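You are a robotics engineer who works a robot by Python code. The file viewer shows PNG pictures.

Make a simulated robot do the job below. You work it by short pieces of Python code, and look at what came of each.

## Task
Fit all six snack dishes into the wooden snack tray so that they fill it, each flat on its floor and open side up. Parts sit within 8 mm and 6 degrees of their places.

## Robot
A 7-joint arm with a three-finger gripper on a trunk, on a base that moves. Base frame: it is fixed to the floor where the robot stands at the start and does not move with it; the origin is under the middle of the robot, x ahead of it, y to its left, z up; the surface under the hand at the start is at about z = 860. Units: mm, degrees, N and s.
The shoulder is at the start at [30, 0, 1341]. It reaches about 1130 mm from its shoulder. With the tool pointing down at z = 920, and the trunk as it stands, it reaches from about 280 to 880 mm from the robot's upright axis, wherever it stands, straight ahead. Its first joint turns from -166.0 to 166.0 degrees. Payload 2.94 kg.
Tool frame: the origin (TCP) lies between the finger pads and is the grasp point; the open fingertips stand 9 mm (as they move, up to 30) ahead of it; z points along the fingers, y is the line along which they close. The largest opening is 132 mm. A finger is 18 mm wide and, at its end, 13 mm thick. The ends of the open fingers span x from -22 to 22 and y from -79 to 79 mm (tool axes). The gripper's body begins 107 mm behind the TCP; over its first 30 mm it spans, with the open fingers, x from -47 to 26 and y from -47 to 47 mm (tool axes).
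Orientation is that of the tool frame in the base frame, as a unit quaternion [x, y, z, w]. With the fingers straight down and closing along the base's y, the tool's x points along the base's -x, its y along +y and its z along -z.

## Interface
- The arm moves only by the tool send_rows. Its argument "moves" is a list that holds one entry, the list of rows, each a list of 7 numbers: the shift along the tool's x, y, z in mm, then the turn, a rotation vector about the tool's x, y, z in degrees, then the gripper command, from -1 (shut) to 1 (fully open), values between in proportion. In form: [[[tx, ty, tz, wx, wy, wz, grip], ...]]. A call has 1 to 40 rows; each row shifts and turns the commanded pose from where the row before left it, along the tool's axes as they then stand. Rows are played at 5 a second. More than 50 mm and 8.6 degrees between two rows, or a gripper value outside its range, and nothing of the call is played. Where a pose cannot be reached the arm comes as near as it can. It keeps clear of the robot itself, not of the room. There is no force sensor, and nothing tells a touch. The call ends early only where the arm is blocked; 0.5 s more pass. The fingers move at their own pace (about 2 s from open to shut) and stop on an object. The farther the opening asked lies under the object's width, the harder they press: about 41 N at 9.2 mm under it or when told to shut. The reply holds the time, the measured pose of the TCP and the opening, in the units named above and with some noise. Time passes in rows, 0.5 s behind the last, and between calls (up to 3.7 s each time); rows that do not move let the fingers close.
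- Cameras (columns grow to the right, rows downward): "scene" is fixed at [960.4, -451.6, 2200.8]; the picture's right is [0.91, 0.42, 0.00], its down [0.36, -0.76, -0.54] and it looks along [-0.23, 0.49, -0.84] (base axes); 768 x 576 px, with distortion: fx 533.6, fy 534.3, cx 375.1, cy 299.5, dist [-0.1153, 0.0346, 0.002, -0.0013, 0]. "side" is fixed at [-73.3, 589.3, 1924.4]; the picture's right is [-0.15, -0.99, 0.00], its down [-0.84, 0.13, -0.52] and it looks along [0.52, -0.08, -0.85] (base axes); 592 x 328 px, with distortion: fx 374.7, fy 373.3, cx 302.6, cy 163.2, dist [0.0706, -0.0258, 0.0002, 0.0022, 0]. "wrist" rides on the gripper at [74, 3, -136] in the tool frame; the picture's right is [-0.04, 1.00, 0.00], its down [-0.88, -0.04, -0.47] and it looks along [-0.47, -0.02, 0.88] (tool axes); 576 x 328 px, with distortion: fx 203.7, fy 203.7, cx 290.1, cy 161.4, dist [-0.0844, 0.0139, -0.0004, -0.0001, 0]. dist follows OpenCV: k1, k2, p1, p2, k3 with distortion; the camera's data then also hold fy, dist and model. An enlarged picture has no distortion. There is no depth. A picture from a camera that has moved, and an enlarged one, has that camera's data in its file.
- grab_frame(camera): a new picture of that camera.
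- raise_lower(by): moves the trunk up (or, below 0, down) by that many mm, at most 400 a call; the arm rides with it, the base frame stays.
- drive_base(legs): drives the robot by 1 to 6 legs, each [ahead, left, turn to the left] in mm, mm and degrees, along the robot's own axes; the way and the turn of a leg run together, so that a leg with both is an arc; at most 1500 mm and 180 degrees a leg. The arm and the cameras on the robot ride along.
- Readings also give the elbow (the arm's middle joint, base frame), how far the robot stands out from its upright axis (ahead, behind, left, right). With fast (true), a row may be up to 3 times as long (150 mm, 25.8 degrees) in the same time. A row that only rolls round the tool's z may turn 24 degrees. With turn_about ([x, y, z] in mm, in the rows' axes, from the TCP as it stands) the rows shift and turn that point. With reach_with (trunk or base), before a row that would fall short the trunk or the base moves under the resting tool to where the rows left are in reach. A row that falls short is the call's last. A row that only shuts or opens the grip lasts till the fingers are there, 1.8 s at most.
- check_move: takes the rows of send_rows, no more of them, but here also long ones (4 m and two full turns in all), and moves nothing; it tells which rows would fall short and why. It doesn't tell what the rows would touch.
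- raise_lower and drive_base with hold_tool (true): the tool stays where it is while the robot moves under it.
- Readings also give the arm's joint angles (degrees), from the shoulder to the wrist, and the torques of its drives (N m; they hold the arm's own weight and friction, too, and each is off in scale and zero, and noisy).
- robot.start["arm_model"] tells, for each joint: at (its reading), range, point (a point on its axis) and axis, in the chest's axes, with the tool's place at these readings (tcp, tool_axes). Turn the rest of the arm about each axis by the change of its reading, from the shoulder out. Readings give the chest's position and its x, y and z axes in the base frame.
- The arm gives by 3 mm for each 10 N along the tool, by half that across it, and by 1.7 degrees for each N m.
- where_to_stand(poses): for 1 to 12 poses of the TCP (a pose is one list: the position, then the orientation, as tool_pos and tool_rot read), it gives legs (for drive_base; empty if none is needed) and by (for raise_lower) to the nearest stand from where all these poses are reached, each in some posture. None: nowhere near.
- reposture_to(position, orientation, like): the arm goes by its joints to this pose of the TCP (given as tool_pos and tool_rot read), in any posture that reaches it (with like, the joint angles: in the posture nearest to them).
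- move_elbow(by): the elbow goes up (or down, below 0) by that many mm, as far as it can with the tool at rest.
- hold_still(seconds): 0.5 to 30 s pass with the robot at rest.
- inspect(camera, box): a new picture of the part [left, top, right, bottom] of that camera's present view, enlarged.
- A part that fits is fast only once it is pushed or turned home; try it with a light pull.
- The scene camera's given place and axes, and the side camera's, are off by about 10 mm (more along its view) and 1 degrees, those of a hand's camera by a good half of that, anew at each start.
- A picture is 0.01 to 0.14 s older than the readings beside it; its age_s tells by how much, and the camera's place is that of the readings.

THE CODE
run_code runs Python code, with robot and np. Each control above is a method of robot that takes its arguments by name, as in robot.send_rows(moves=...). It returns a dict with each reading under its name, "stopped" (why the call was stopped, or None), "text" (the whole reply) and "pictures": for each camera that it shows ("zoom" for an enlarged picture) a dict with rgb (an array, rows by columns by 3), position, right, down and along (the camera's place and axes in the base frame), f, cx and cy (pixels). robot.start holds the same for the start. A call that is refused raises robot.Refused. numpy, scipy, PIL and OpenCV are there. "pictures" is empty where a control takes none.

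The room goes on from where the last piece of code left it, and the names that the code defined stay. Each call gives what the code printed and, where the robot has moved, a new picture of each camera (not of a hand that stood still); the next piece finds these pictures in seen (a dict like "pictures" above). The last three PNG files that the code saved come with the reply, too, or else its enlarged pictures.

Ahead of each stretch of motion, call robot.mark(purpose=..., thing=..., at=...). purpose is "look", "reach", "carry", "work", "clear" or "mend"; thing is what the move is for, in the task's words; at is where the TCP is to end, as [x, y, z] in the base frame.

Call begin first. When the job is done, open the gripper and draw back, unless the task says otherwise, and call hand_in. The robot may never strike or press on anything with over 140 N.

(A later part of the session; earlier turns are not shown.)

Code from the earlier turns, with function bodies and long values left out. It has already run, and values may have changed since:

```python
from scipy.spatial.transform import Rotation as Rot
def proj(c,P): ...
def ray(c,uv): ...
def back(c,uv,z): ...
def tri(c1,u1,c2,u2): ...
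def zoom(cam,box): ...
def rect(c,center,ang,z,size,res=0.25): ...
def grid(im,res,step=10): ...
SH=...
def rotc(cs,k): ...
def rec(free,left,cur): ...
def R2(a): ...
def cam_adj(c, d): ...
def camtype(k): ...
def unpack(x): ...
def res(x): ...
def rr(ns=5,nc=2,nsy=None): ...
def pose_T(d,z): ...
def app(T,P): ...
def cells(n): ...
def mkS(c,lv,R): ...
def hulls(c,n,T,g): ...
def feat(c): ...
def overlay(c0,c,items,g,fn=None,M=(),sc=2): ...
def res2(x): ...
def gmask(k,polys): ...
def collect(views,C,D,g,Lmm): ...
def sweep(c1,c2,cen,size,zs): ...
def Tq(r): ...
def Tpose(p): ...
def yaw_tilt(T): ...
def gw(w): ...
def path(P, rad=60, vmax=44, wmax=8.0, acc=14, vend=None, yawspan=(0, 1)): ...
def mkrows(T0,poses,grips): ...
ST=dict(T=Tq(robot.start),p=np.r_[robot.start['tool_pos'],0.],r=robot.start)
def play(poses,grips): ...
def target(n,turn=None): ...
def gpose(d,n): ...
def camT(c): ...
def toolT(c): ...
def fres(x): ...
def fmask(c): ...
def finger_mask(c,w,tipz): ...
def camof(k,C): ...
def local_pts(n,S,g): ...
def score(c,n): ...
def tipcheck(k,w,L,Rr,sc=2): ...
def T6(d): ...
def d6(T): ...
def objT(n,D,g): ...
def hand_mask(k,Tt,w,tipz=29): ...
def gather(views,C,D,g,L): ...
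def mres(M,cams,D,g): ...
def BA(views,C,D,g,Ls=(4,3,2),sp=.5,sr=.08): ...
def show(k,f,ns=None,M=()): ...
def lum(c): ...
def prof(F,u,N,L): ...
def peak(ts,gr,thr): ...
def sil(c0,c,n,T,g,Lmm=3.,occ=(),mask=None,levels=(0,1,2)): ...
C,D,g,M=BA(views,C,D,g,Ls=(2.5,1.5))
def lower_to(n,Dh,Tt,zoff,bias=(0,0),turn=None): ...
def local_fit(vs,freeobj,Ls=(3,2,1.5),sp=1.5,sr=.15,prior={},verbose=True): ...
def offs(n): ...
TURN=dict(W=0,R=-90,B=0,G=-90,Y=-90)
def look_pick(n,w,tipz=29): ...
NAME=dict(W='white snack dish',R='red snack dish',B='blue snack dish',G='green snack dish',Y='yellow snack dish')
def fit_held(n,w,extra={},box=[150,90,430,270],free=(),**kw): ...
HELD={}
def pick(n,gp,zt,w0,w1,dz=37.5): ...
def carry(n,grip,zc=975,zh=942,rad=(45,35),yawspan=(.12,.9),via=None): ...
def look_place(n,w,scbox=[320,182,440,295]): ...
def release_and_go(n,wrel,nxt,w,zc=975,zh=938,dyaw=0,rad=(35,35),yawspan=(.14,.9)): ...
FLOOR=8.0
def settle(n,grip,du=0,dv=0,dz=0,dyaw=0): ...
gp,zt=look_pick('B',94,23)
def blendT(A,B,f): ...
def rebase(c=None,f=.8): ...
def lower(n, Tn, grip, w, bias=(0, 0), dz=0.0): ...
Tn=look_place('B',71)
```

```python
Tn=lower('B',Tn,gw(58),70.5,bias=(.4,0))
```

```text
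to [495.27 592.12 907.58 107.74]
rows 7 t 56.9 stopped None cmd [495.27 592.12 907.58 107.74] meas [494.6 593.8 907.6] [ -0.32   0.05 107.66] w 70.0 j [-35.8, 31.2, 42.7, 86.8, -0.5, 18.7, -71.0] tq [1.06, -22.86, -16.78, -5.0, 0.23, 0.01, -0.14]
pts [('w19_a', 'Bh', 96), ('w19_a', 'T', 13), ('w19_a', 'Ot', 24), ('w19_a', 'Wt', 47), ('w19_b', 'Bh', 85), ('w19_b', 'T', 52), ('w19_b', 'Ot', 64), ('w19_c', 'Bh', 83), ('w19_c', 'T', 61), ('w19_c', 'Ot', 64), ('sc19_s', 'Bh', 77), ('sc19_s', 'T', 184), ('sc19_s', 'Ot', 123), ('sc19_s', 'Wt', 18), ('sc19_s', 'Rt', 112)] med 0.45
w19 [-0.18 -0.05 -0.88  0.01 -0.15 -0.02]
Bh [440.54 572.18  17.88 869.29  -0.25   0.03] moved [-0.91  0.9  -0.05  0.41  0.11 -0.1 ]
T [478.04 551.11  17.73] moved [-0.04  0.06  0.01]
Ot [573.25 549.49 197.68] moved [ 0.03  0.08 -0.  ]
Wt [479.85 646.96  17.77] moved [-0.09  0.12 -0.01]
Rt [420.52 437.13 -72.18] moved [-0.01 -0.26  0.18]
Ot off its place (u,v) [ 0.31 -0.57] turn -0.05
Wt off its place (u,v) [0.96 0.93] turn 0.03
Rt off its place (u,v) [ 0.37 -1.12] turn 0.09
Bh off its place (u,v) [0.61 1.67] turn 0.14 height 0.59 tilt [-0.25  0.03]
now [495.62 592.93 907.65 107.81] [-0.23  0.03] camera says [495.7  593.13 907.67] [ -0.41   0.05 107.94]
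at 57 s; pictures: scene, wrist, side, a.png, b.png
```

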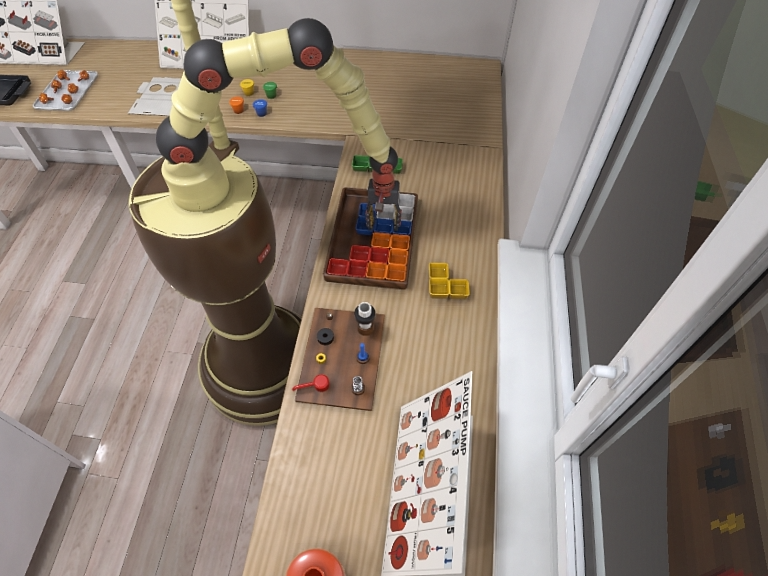

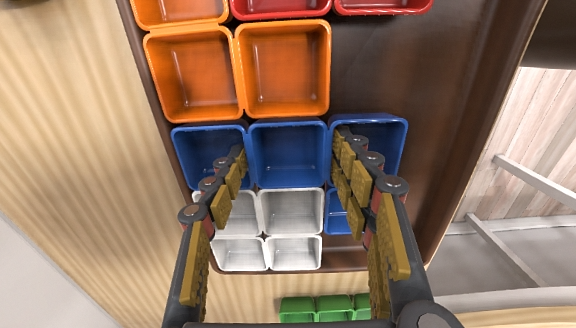

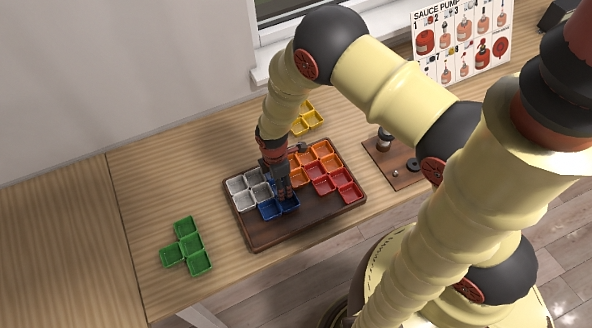

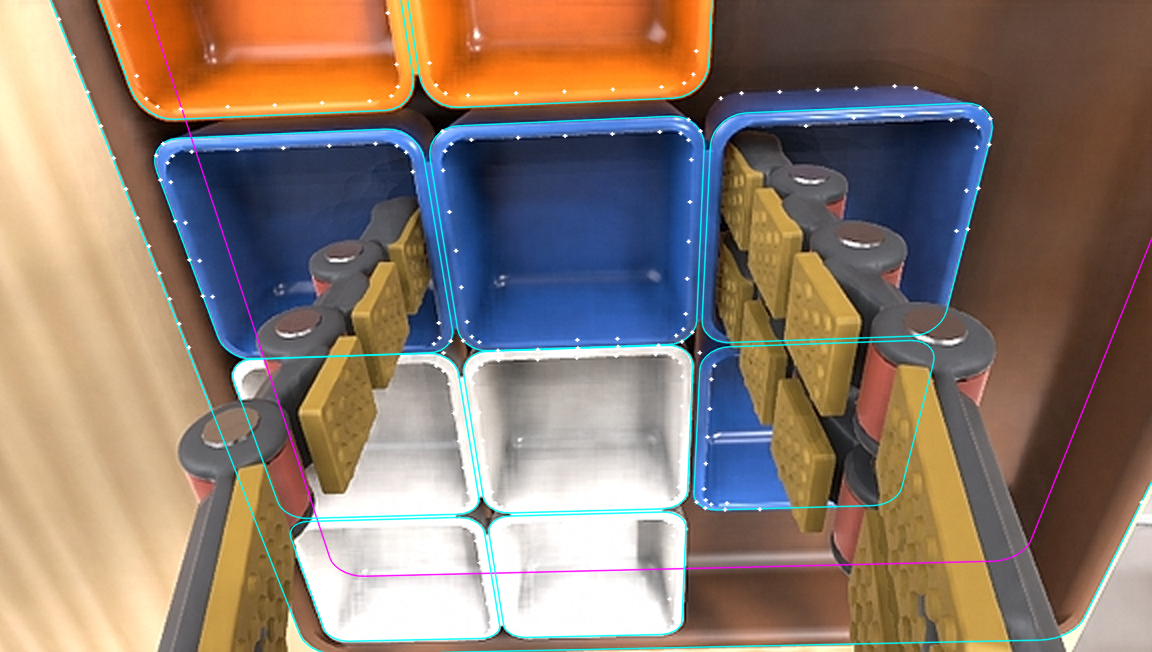

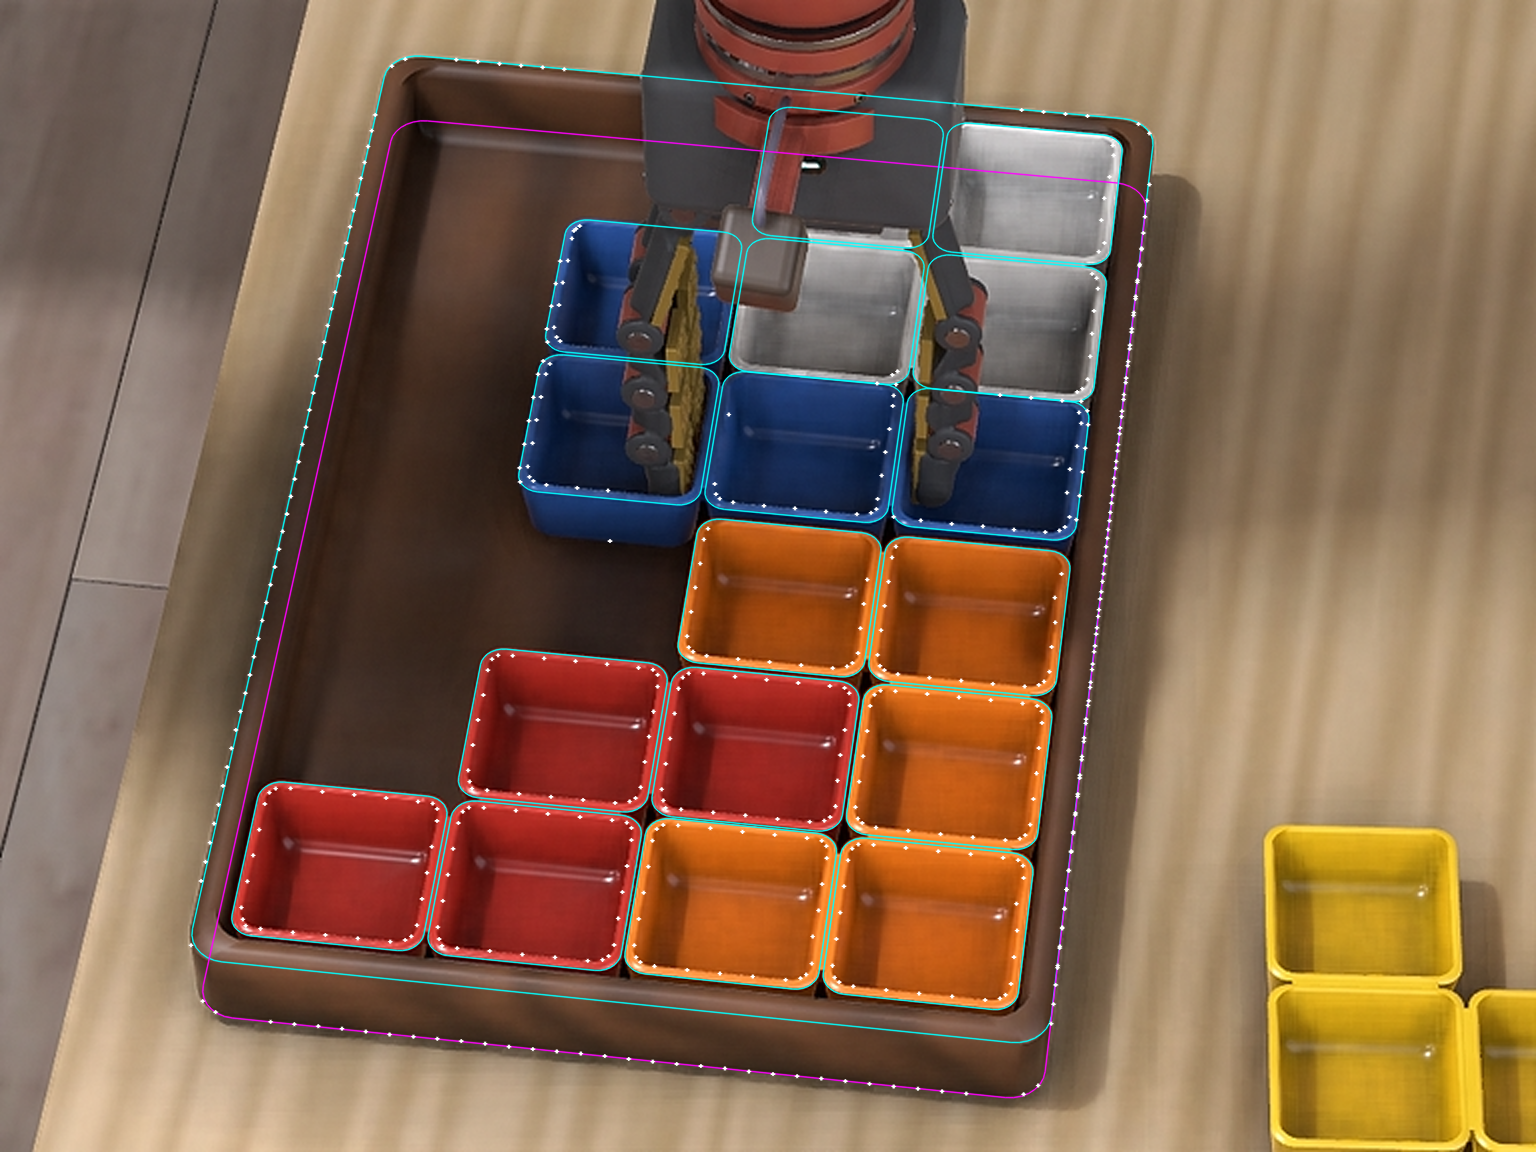

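```python
settle('B',gw(58),0,-1.4,-.6,-.1)
D['Bh'][:2]+=R2(D['T'][2])@[0,-1.4]
r=release_and_go('B',94,'G',94,zc=975,dyaw=0)
gp,zt=look_pick('G',94,23)
```

```text
rows 1 t 57.3 stopped None cmd [496.04 591.59 907.05 107.71] meas [495.  593.3 907.5] [ -0.41  -0.02 107.98] w 70.4 j [-35.7, 31.2, 42.7, 86.7, -0.3, 18.7, -71.6] tq [3.35, -22.73, -16.84, -5.26, -0.15, -0.17, 0.14]
rows 1 t 58.3 stopped None cmd [496.04 591.59 907.05 107.71] meas [495.4 591.9 905.7] [  0.09   0.07 107.41] w 93.8 j [-35.6, 31.5, 42.6, 86.5, -0.1, 19.3, -71.3] tq [0.93, -22.93, -17.02, -5.02, -0.11, -0.02, 0.16]
rows 12 t 61.2 stopped None cmd [348.83 860.61 938.   109.47] meas [349.6 861.2 937.3] [  0.28   0.2  109.38] w 93.8 j [-63.8, 40.6, 33.6, 72.3, 0.1, 33.5, -45.2] tq [0.31, -27.97, -19.05, -6.87, 0.05, -0.18, 0.1]
pts [('w20_a', 'G', 134)] med 0.53
w20 [-0.95 -0.09 -1.19 -0.03 -0.03 -0.01]
G [291.84 840.82  19.45] moved [-0.54  0.17 -0.01]
now [349.36 860.25 937.52 109.4 ] [0.19 0.13] camera says [349.5  860.16 937.4 ] [  0.34   0.22 109.36]
grasp at [347.12 860.97 109.46] table there 859.696000641469
at 61 s; pictures: scene, wrist, side, a.png
```

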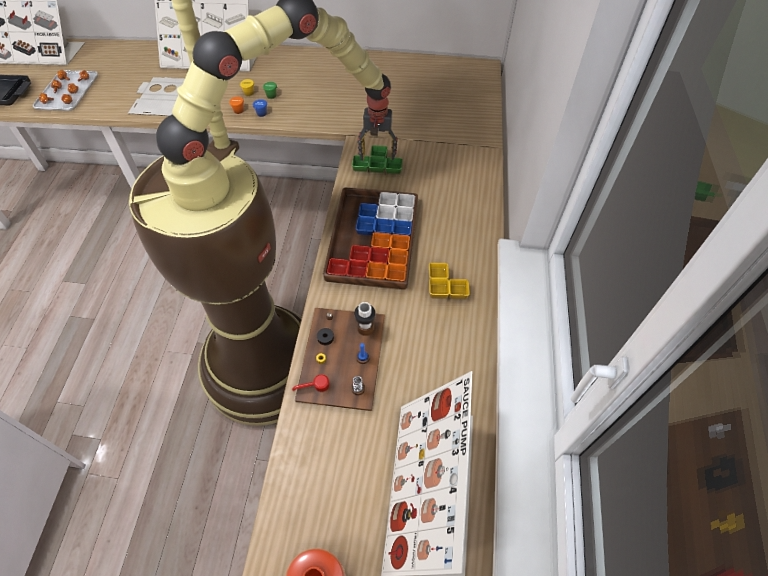

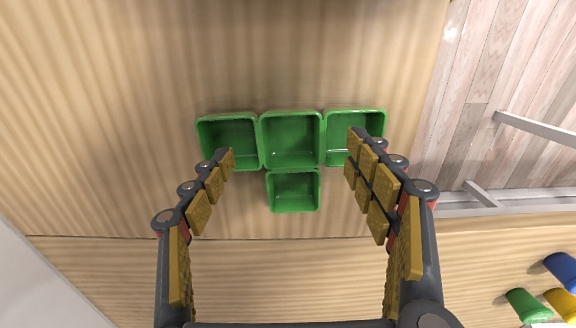

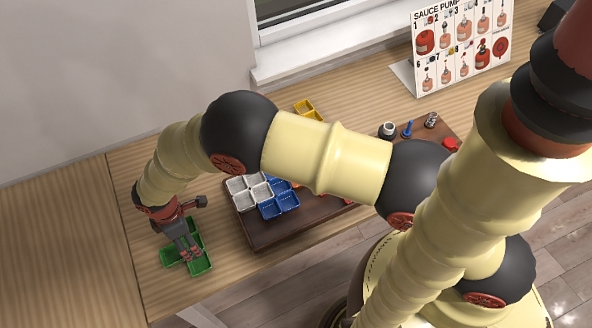

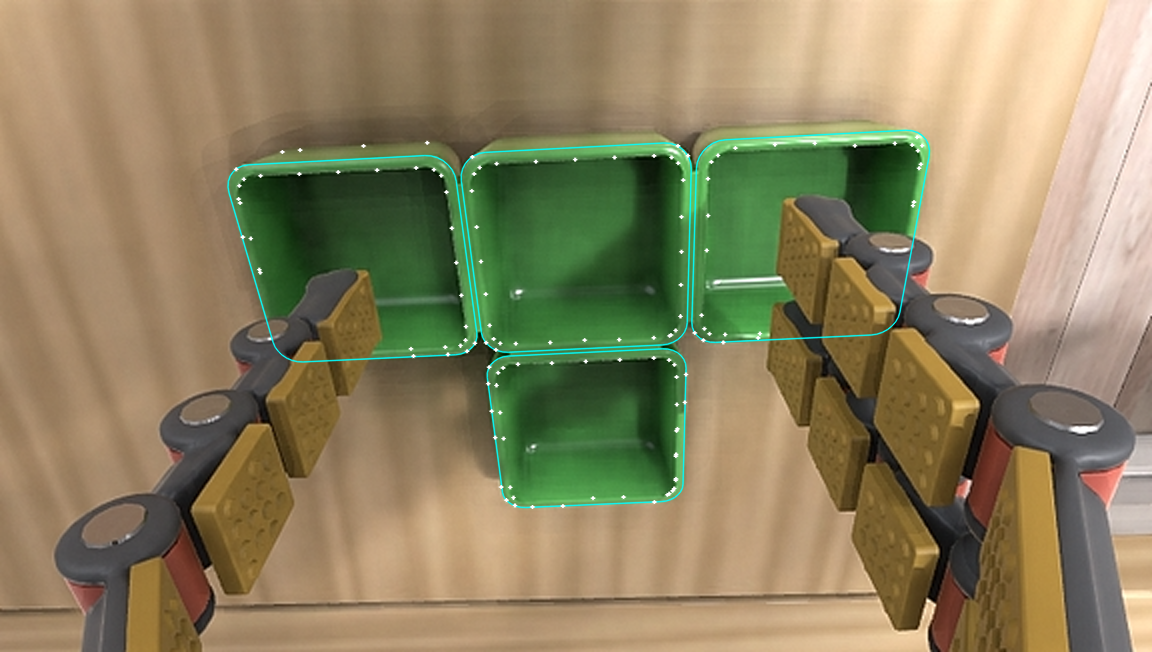

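```python
r=pick('G',gp,zt,94,58)
tp=gpose(target('G',-90),'G');p0=ST['p']
P=path([p0,(p0[0],p0[1],975,0),(tp[0],tp[1],975,0),(tp[0],tp[1],905,tp[2])],rad=[45,35],yawspan=(.12,.8))
print(robot.check_move(moves=[mkrows(ST['T'],P,0)[0]])['text'])
```

```text
rows 6 t 63.5 stopped None cmd [347.12 860.97 897.2  109.46] meas [348.4 861.5 896.1] [ -0.13   0.19 109.28] w 70.9 j [-64.0, 44.8, 34.2, 69.9, -0.4, 30.8, -44.6] tq [0.58, -28.23, -18.4, -6.58, -0.4, -0.22, 0.23]
tool [349.76 862.08 896.03] [ -0.03   0.14 109.52]
pts [('w21_a', 'Gh', 112)] med 0.44
w21 [ 0. -0. -0.  0.  0. -0.]
Gh [293.1  842.92  19.52 859.88  -0.06   0.29] moved [ 2.44  1.91  0.06  0.18 -0.06  0.29]
every row is in reach
at 64 s; pictures: scene, wrist, side, a.png
```

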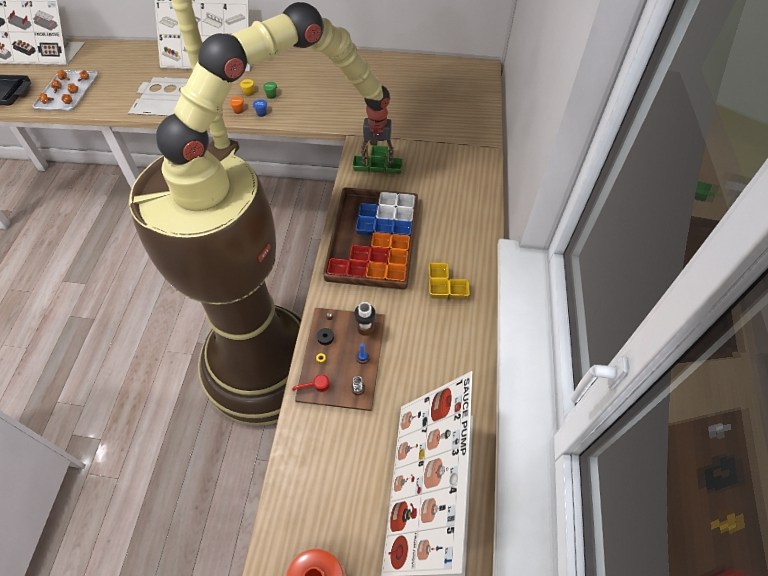

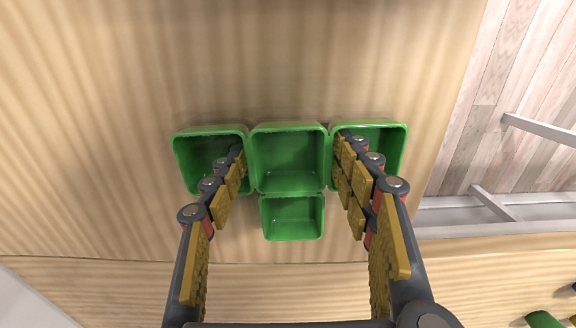

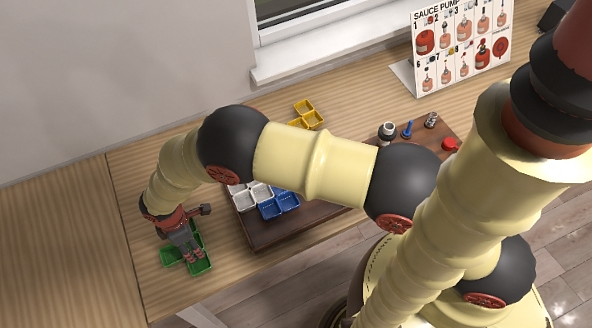

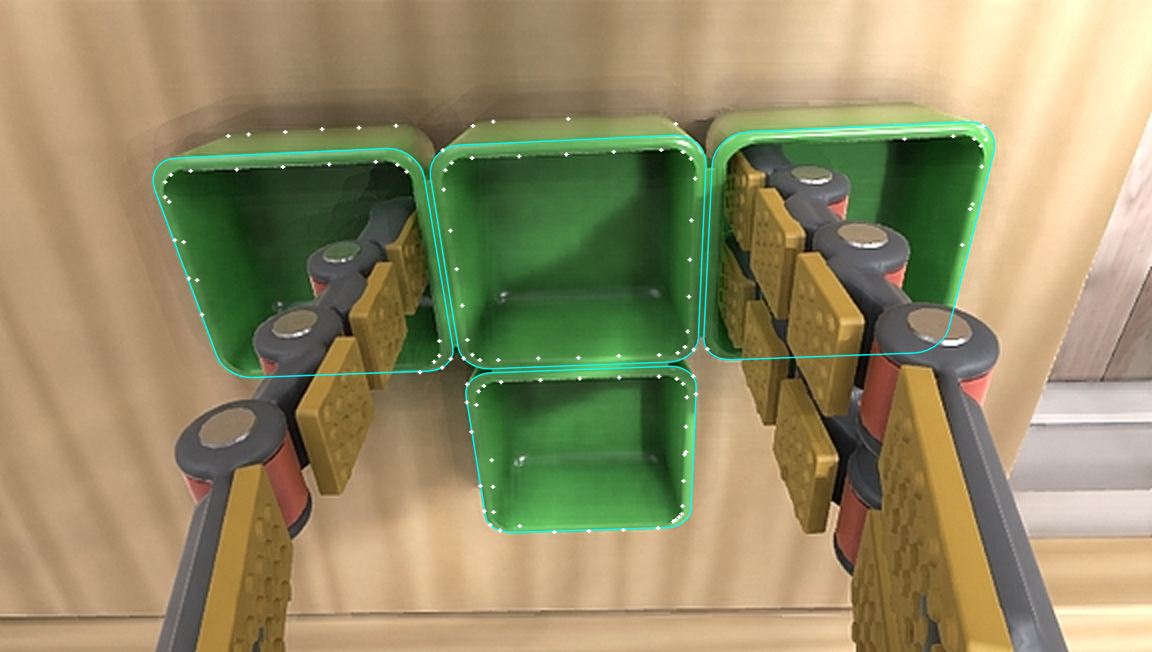

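```python
rebase()
r=carry('G',gw(58),zc=978,zh=943,yawspan=(.12,.88))
Tn=look_place('G',71)
```

```text
now [349.24 861.86 896.26 109.45] [-0.04  0.09] camera says [349.76 862.08 896.03] [ -0.03   0.14 109.52]
rows 17 t 67.4 stopped None cmd [400.65 495.19 943.    17.73] meas [397.9 492.5 941. ] [-0.08  0.24 17.61] w 70.9 j [-32.1, 14.9, 50.1, 106.0, 0.2, 8.8, 14.6] tq [1.48, -18.41, -14.98, -3.4, 0.0, -0.31, 0.12]
pts [('w22_a', 'Gh', 133), ('w22_a', 'T', 42), ('w22_a', 'Ot', 18), ('w22_a', 'Rt', 31), ('w22_a', 'Bt', 20), ('w22_b', 'Gh', 91), ('w22_b', 'T', 98), ('w22_c', 'Gh', 89), ('w22_c', 'T', 108), ('sc22_s', 'Gh', 108), ('sc22_s', 'T', 162), ('sc22_s', 'Ot', 137), ('sc22_s', 'Wt', 64), ('sc22_s', 'Rt', 106), ('sc22_s', 'Bt', 64)] med 0.55
w22 [-1.03  1.44 -1.03 -0.04 -0.01 -0.07]
Gh [381.85 549.51 -72.4  906.28  -0.09   0.05] moved [ 0.9  -1.   -0.11  1.53 -0.03 -0.29]
T [478.03 551.08  17.67] moved [-0.   -0.03 -0.07]
Ot [573.21 549.49 197.67] moved [-0.03 -0.   -0.01]
Wt [479.64 647.17  17.8 ] moved [-0.2   0.21  0.03]
Rt [420.63 436.97 -72.1 ] moved [ 0.11 -0.16  0.08]
Bt [441.01 571.88  17.81] moved [ 0.04  1.03 -0.07]
Ot off its place (u,v) [ 0.39 -0.46] turn 0.0
Wt off its place (u,v) [0.68 1.31] turn 0.13
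Rt off its place (u,v) [ 0.62 -1.23] turn 0.23
Bt off its place (u,v) [0.94 1.23] turn 0.14
Gh off its place (u,v) [-2.37 -2.26] turn -0.07 height 37.58 tilt [-0.09  0.05]
now [398.78 493.63 941.27  17.7 ] [-0.   0.1] camera says [398.31 493.24 940.84] [ 0.03  0.13 17.7 ]
at 67 s; pictures: scene, wrist, side, a.png, b.png
```

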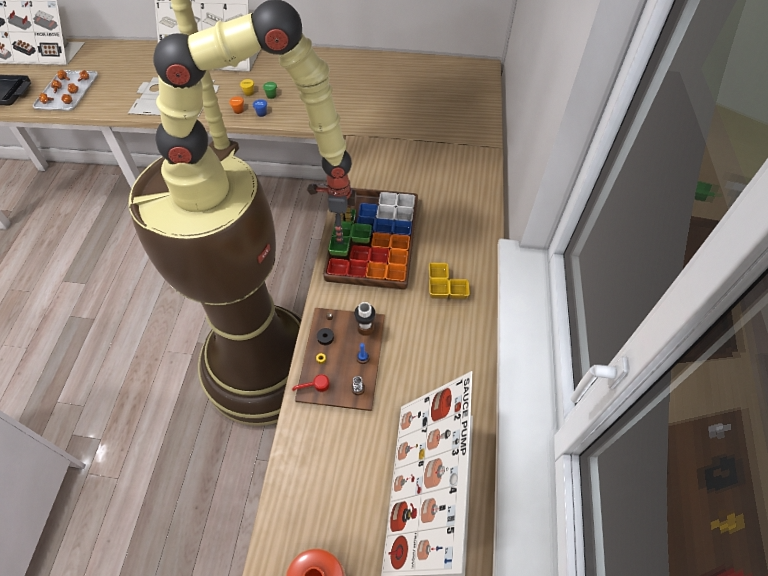

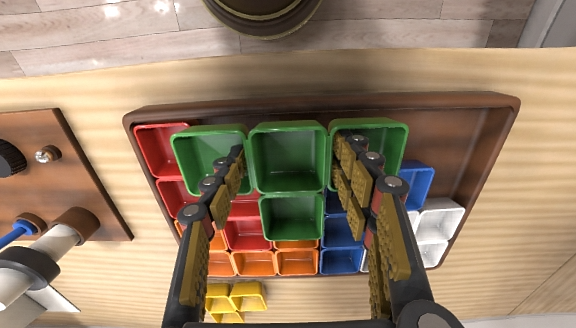

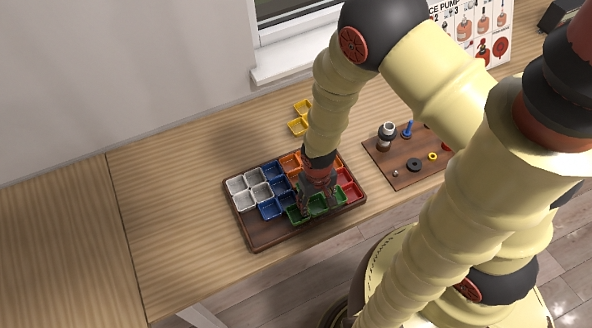

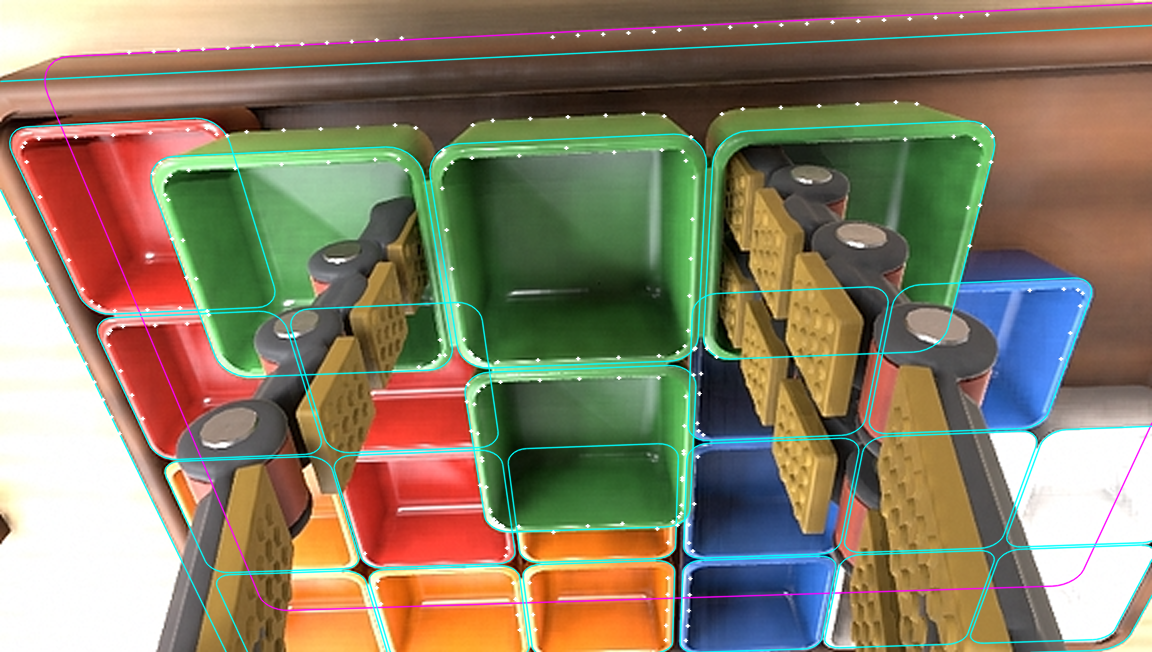

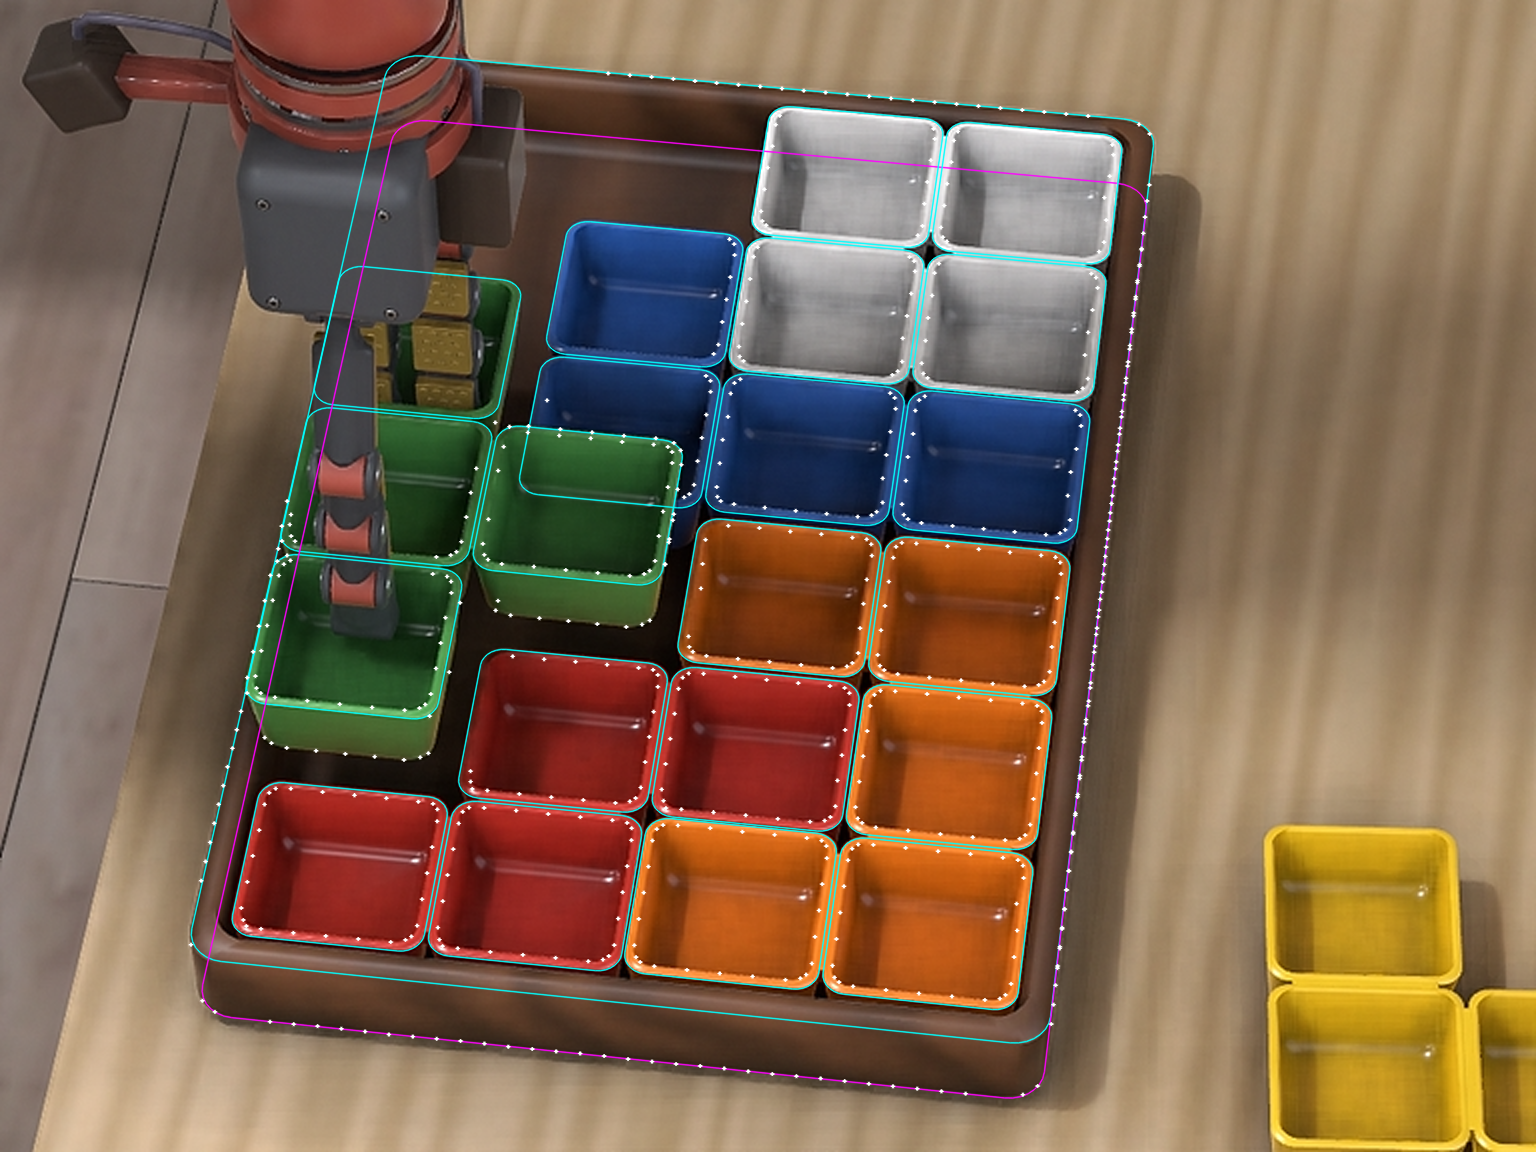

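```python
Tn=lower('G',Tn,gw(58),71,bias=(.2,-.4),dz=.3)
```

```text
to [400.13 495.78 903.6   17.78]
rows 7 t 69.3 stopped None cmd [400.13 495.78 903.6   17.78] meas [400.7 497.2 904.3] [-0.19  0.26 17.61] w 70.9 j [-32.4, 20.1, 51.8, 101.9, 0.2, 6.1, 14.9] tq [0.34, -18.61, -14.93, -2.98, 0.02, -0.14, 0.08]
pts [('w23_a', 'Gh', 110), ('w23_a', 'T', 33), ('w23_a', 'Ot', 15), ('w23_a', 'Rt', 36), ('w23_a', 'Bt', 20), ('w23_b', 'Gh', 74), ('w23_b', 'T', 86), ('w23_b', 'Rt', 11), ('w23_c', 'Gh', 66), ('w23_c', 'T', 107), ('w23_c', 'Rt', 11), ('sc23_s', 'Gh', 91), ('sc23_s', 'T', 173), ('sc23_s', 'Ot', 139), ('sc23_s', 'Wt', 64), ('sc23_s', 'Rt', 94), ('sc23_s', 'Bt', 71)] med 0.5
w23 [-2.    2.28 -0.28 -0.05 -0.04  0.07]
Gh [384.66 553.52 -72.43 868.78  -0.13   0.01] moved [ 1.44 -0.68 -0.14 -0.14  0.01  0.04]
T [478.03 551.02  17.67] moved [-0.01 -0.06  0.  ]
Ot [573.19 549.48 197.7 ] moved [-0.03 -0.01  0.02]
Wt [479.6  647.24  17.79] moved [-0.05  0.08 -0.01]
Rt [420.58 437.19 -72.14] moved [-0.05  0.21 -0.04]
Bt [440.89 572.18  17.66] moved [-0.12  0.29 -0.15]
Ot off its place (u,v) [ 0.4  -0.42] turn 0.02
Wt off its place (u,v) [0.7  1.44] turn 0.12
Rt off its place (u,v) [ 0.63 -1.01] turn 0.18
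Bt off its place (u,v) [0.98 1.48] turn -0.01
Gh off its place (u,v) [1.51 0.76] turn -0.11 height 0.08 tilt [-0.13  0.01]
now [399.87 497.57 903.57  17.76] [-0.06  0.13] camera says [399.8  498.02 903.57] [-0.07  0.19 17.81]
at 69 s; pictures: scene, wrist, side, a.png, b.png
```

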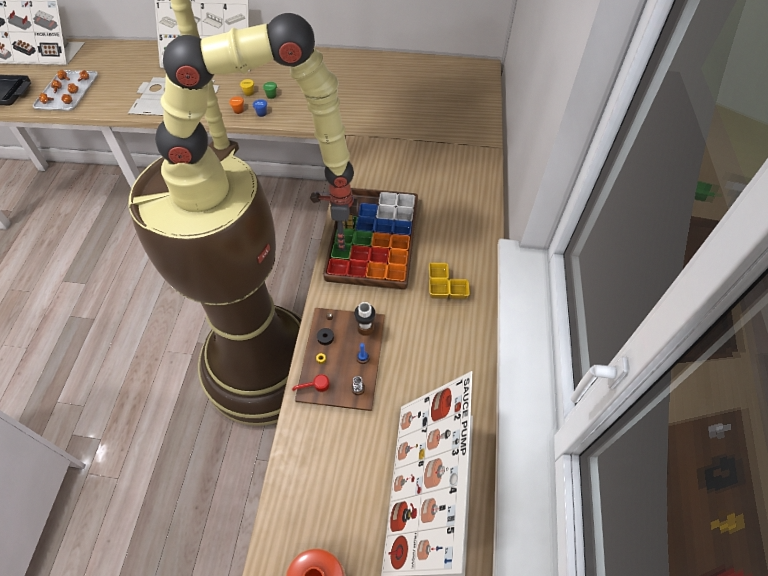

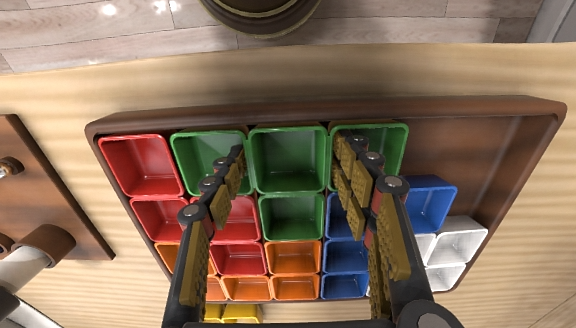

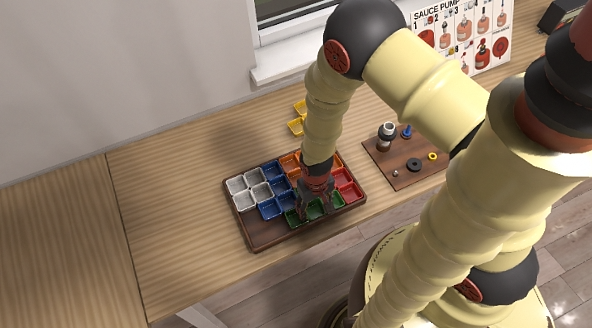

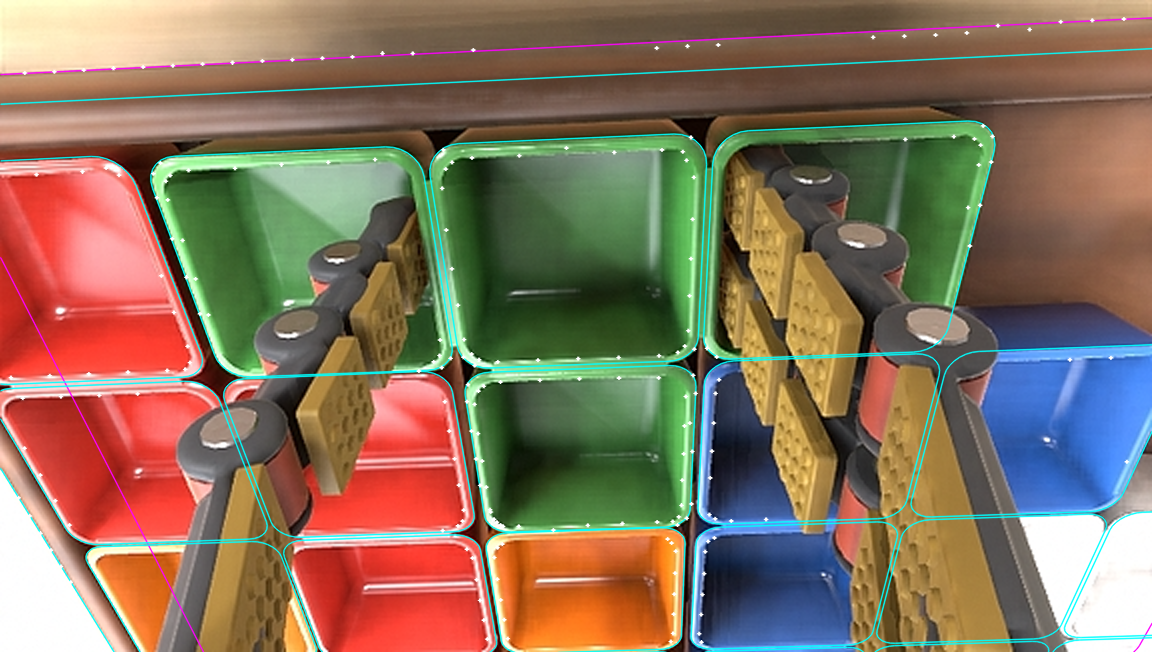

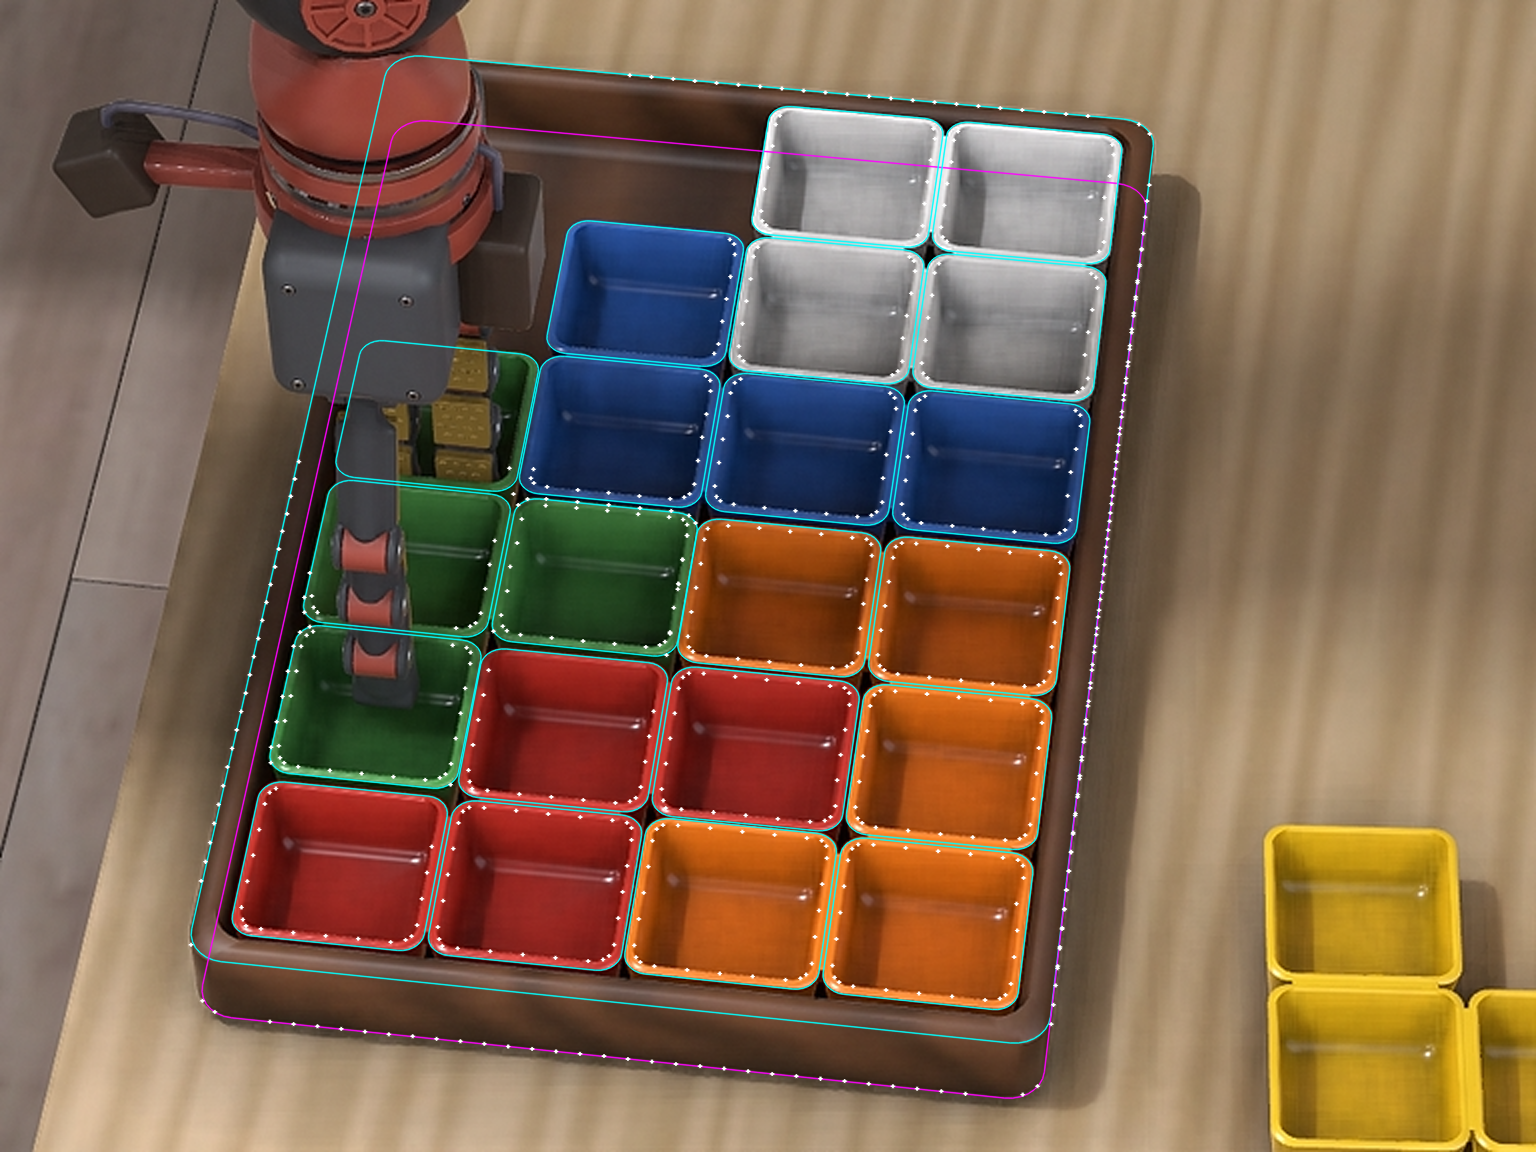

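```python
r=release_and_go('G',88,'Y',36,zc=975,dyaw=0)
gp,zt=look_pick('Y',36)
```

```text
rows 1 t 70.2 stopped None cmd [399.87 497.57 903.57  17.76] meas [400.  498.1 903.4] [ 0.08 -0.24 17.61] w 87.9 j [-32.6, 20.1, 52.0, 101.9, -0.7, 5.6, 16.0] tq [1.47, -18.65, -14.24, -2.6, 0.02, -0.32, 0.09]
rows 13 t 73.3 stopped None cmd [735.71 474.75 938.    23.  ] meas [736.4 475.4 940. ] [ 0.11 -0.02 22.84] w 35.9 j [-15.6, 46.6, 29.7, 64.2, 0.3, 39.0, -7.2] tq [0.06, -29.13, -19.92, -8.04, -0.11, -0.25, 0.15]
pts [('w24_a', 'Y', 87)] med 0.57
w24 [-0.93  0.08  0.08 -0.02 -0.04 -0.01]
Y [747.2  447.6   22.97] moved [-0.21  0.41 -0.04]
now [735.26 475.59 941.33  23.02] [ 0.09 -0.03] camera says [735.15 475.8  942.16] [ 0.17 -0.05 23.1 ]
grasp at [734.97 476.11  22.98] table there 860.6924844779073
at 73 s; pictures: scene, wrist, side, a.png
```

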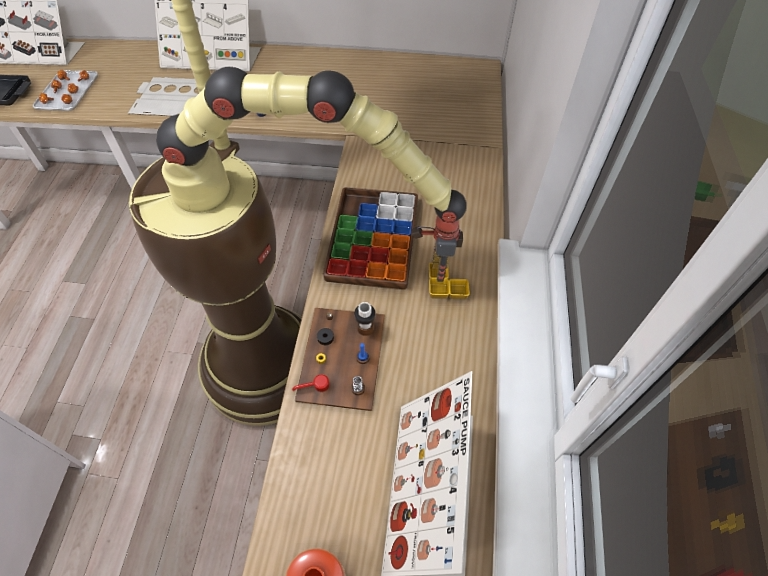

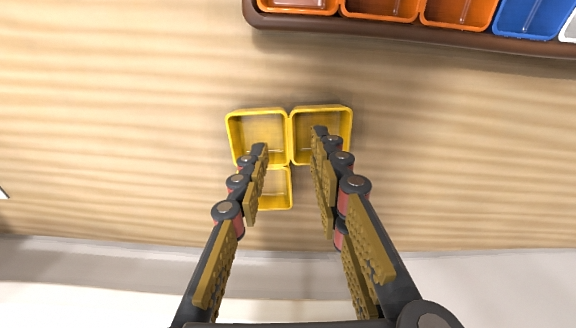

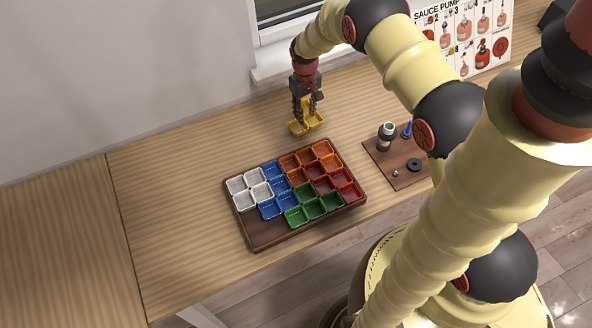

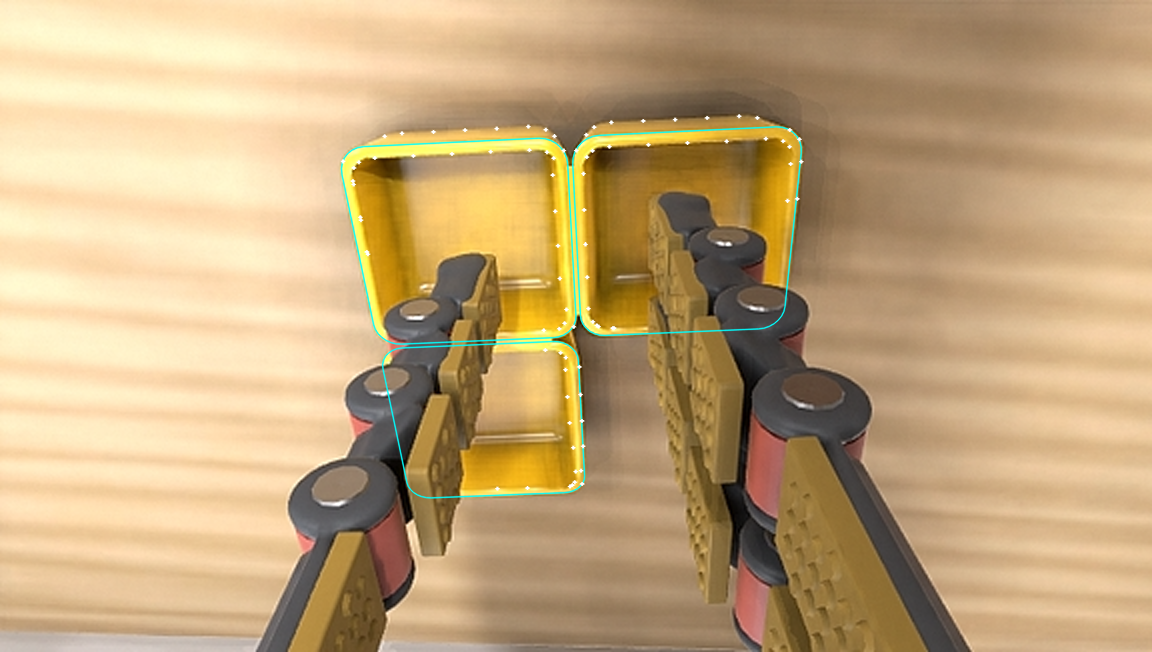

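```python
r=pick('Y',gp,zt-.4,36,0)
```

```text
rows 6 t 75.7 stopped None cmd [734.97 476.11 897.79  22.98] meas [734.6 475.  894.4] [ 0.02  0.11 22.84] w 11.3 j [-15.5, 51.4, 30.1, 61.5, 0.2, 36.7, -7.2] tq [1.12, -30.35, -19.93, -7.76, -0.1, 0.02, 0.14]
tool [735.42 474.51 895.18] [ 0.14  0.01 23.12]
pts [('w25_a', 'Yh', 76)] med 0.37
w25 [ 0. -0. -0.  0.  0.  0.]
Yh [747.73 447.17  22.85 860.06   0.18   0.08] moved [ 1.07 -1.37 -0.12 -0.23  0.18  0.08]
at 76 s; pictures: scene, wrist, side, a.png
```

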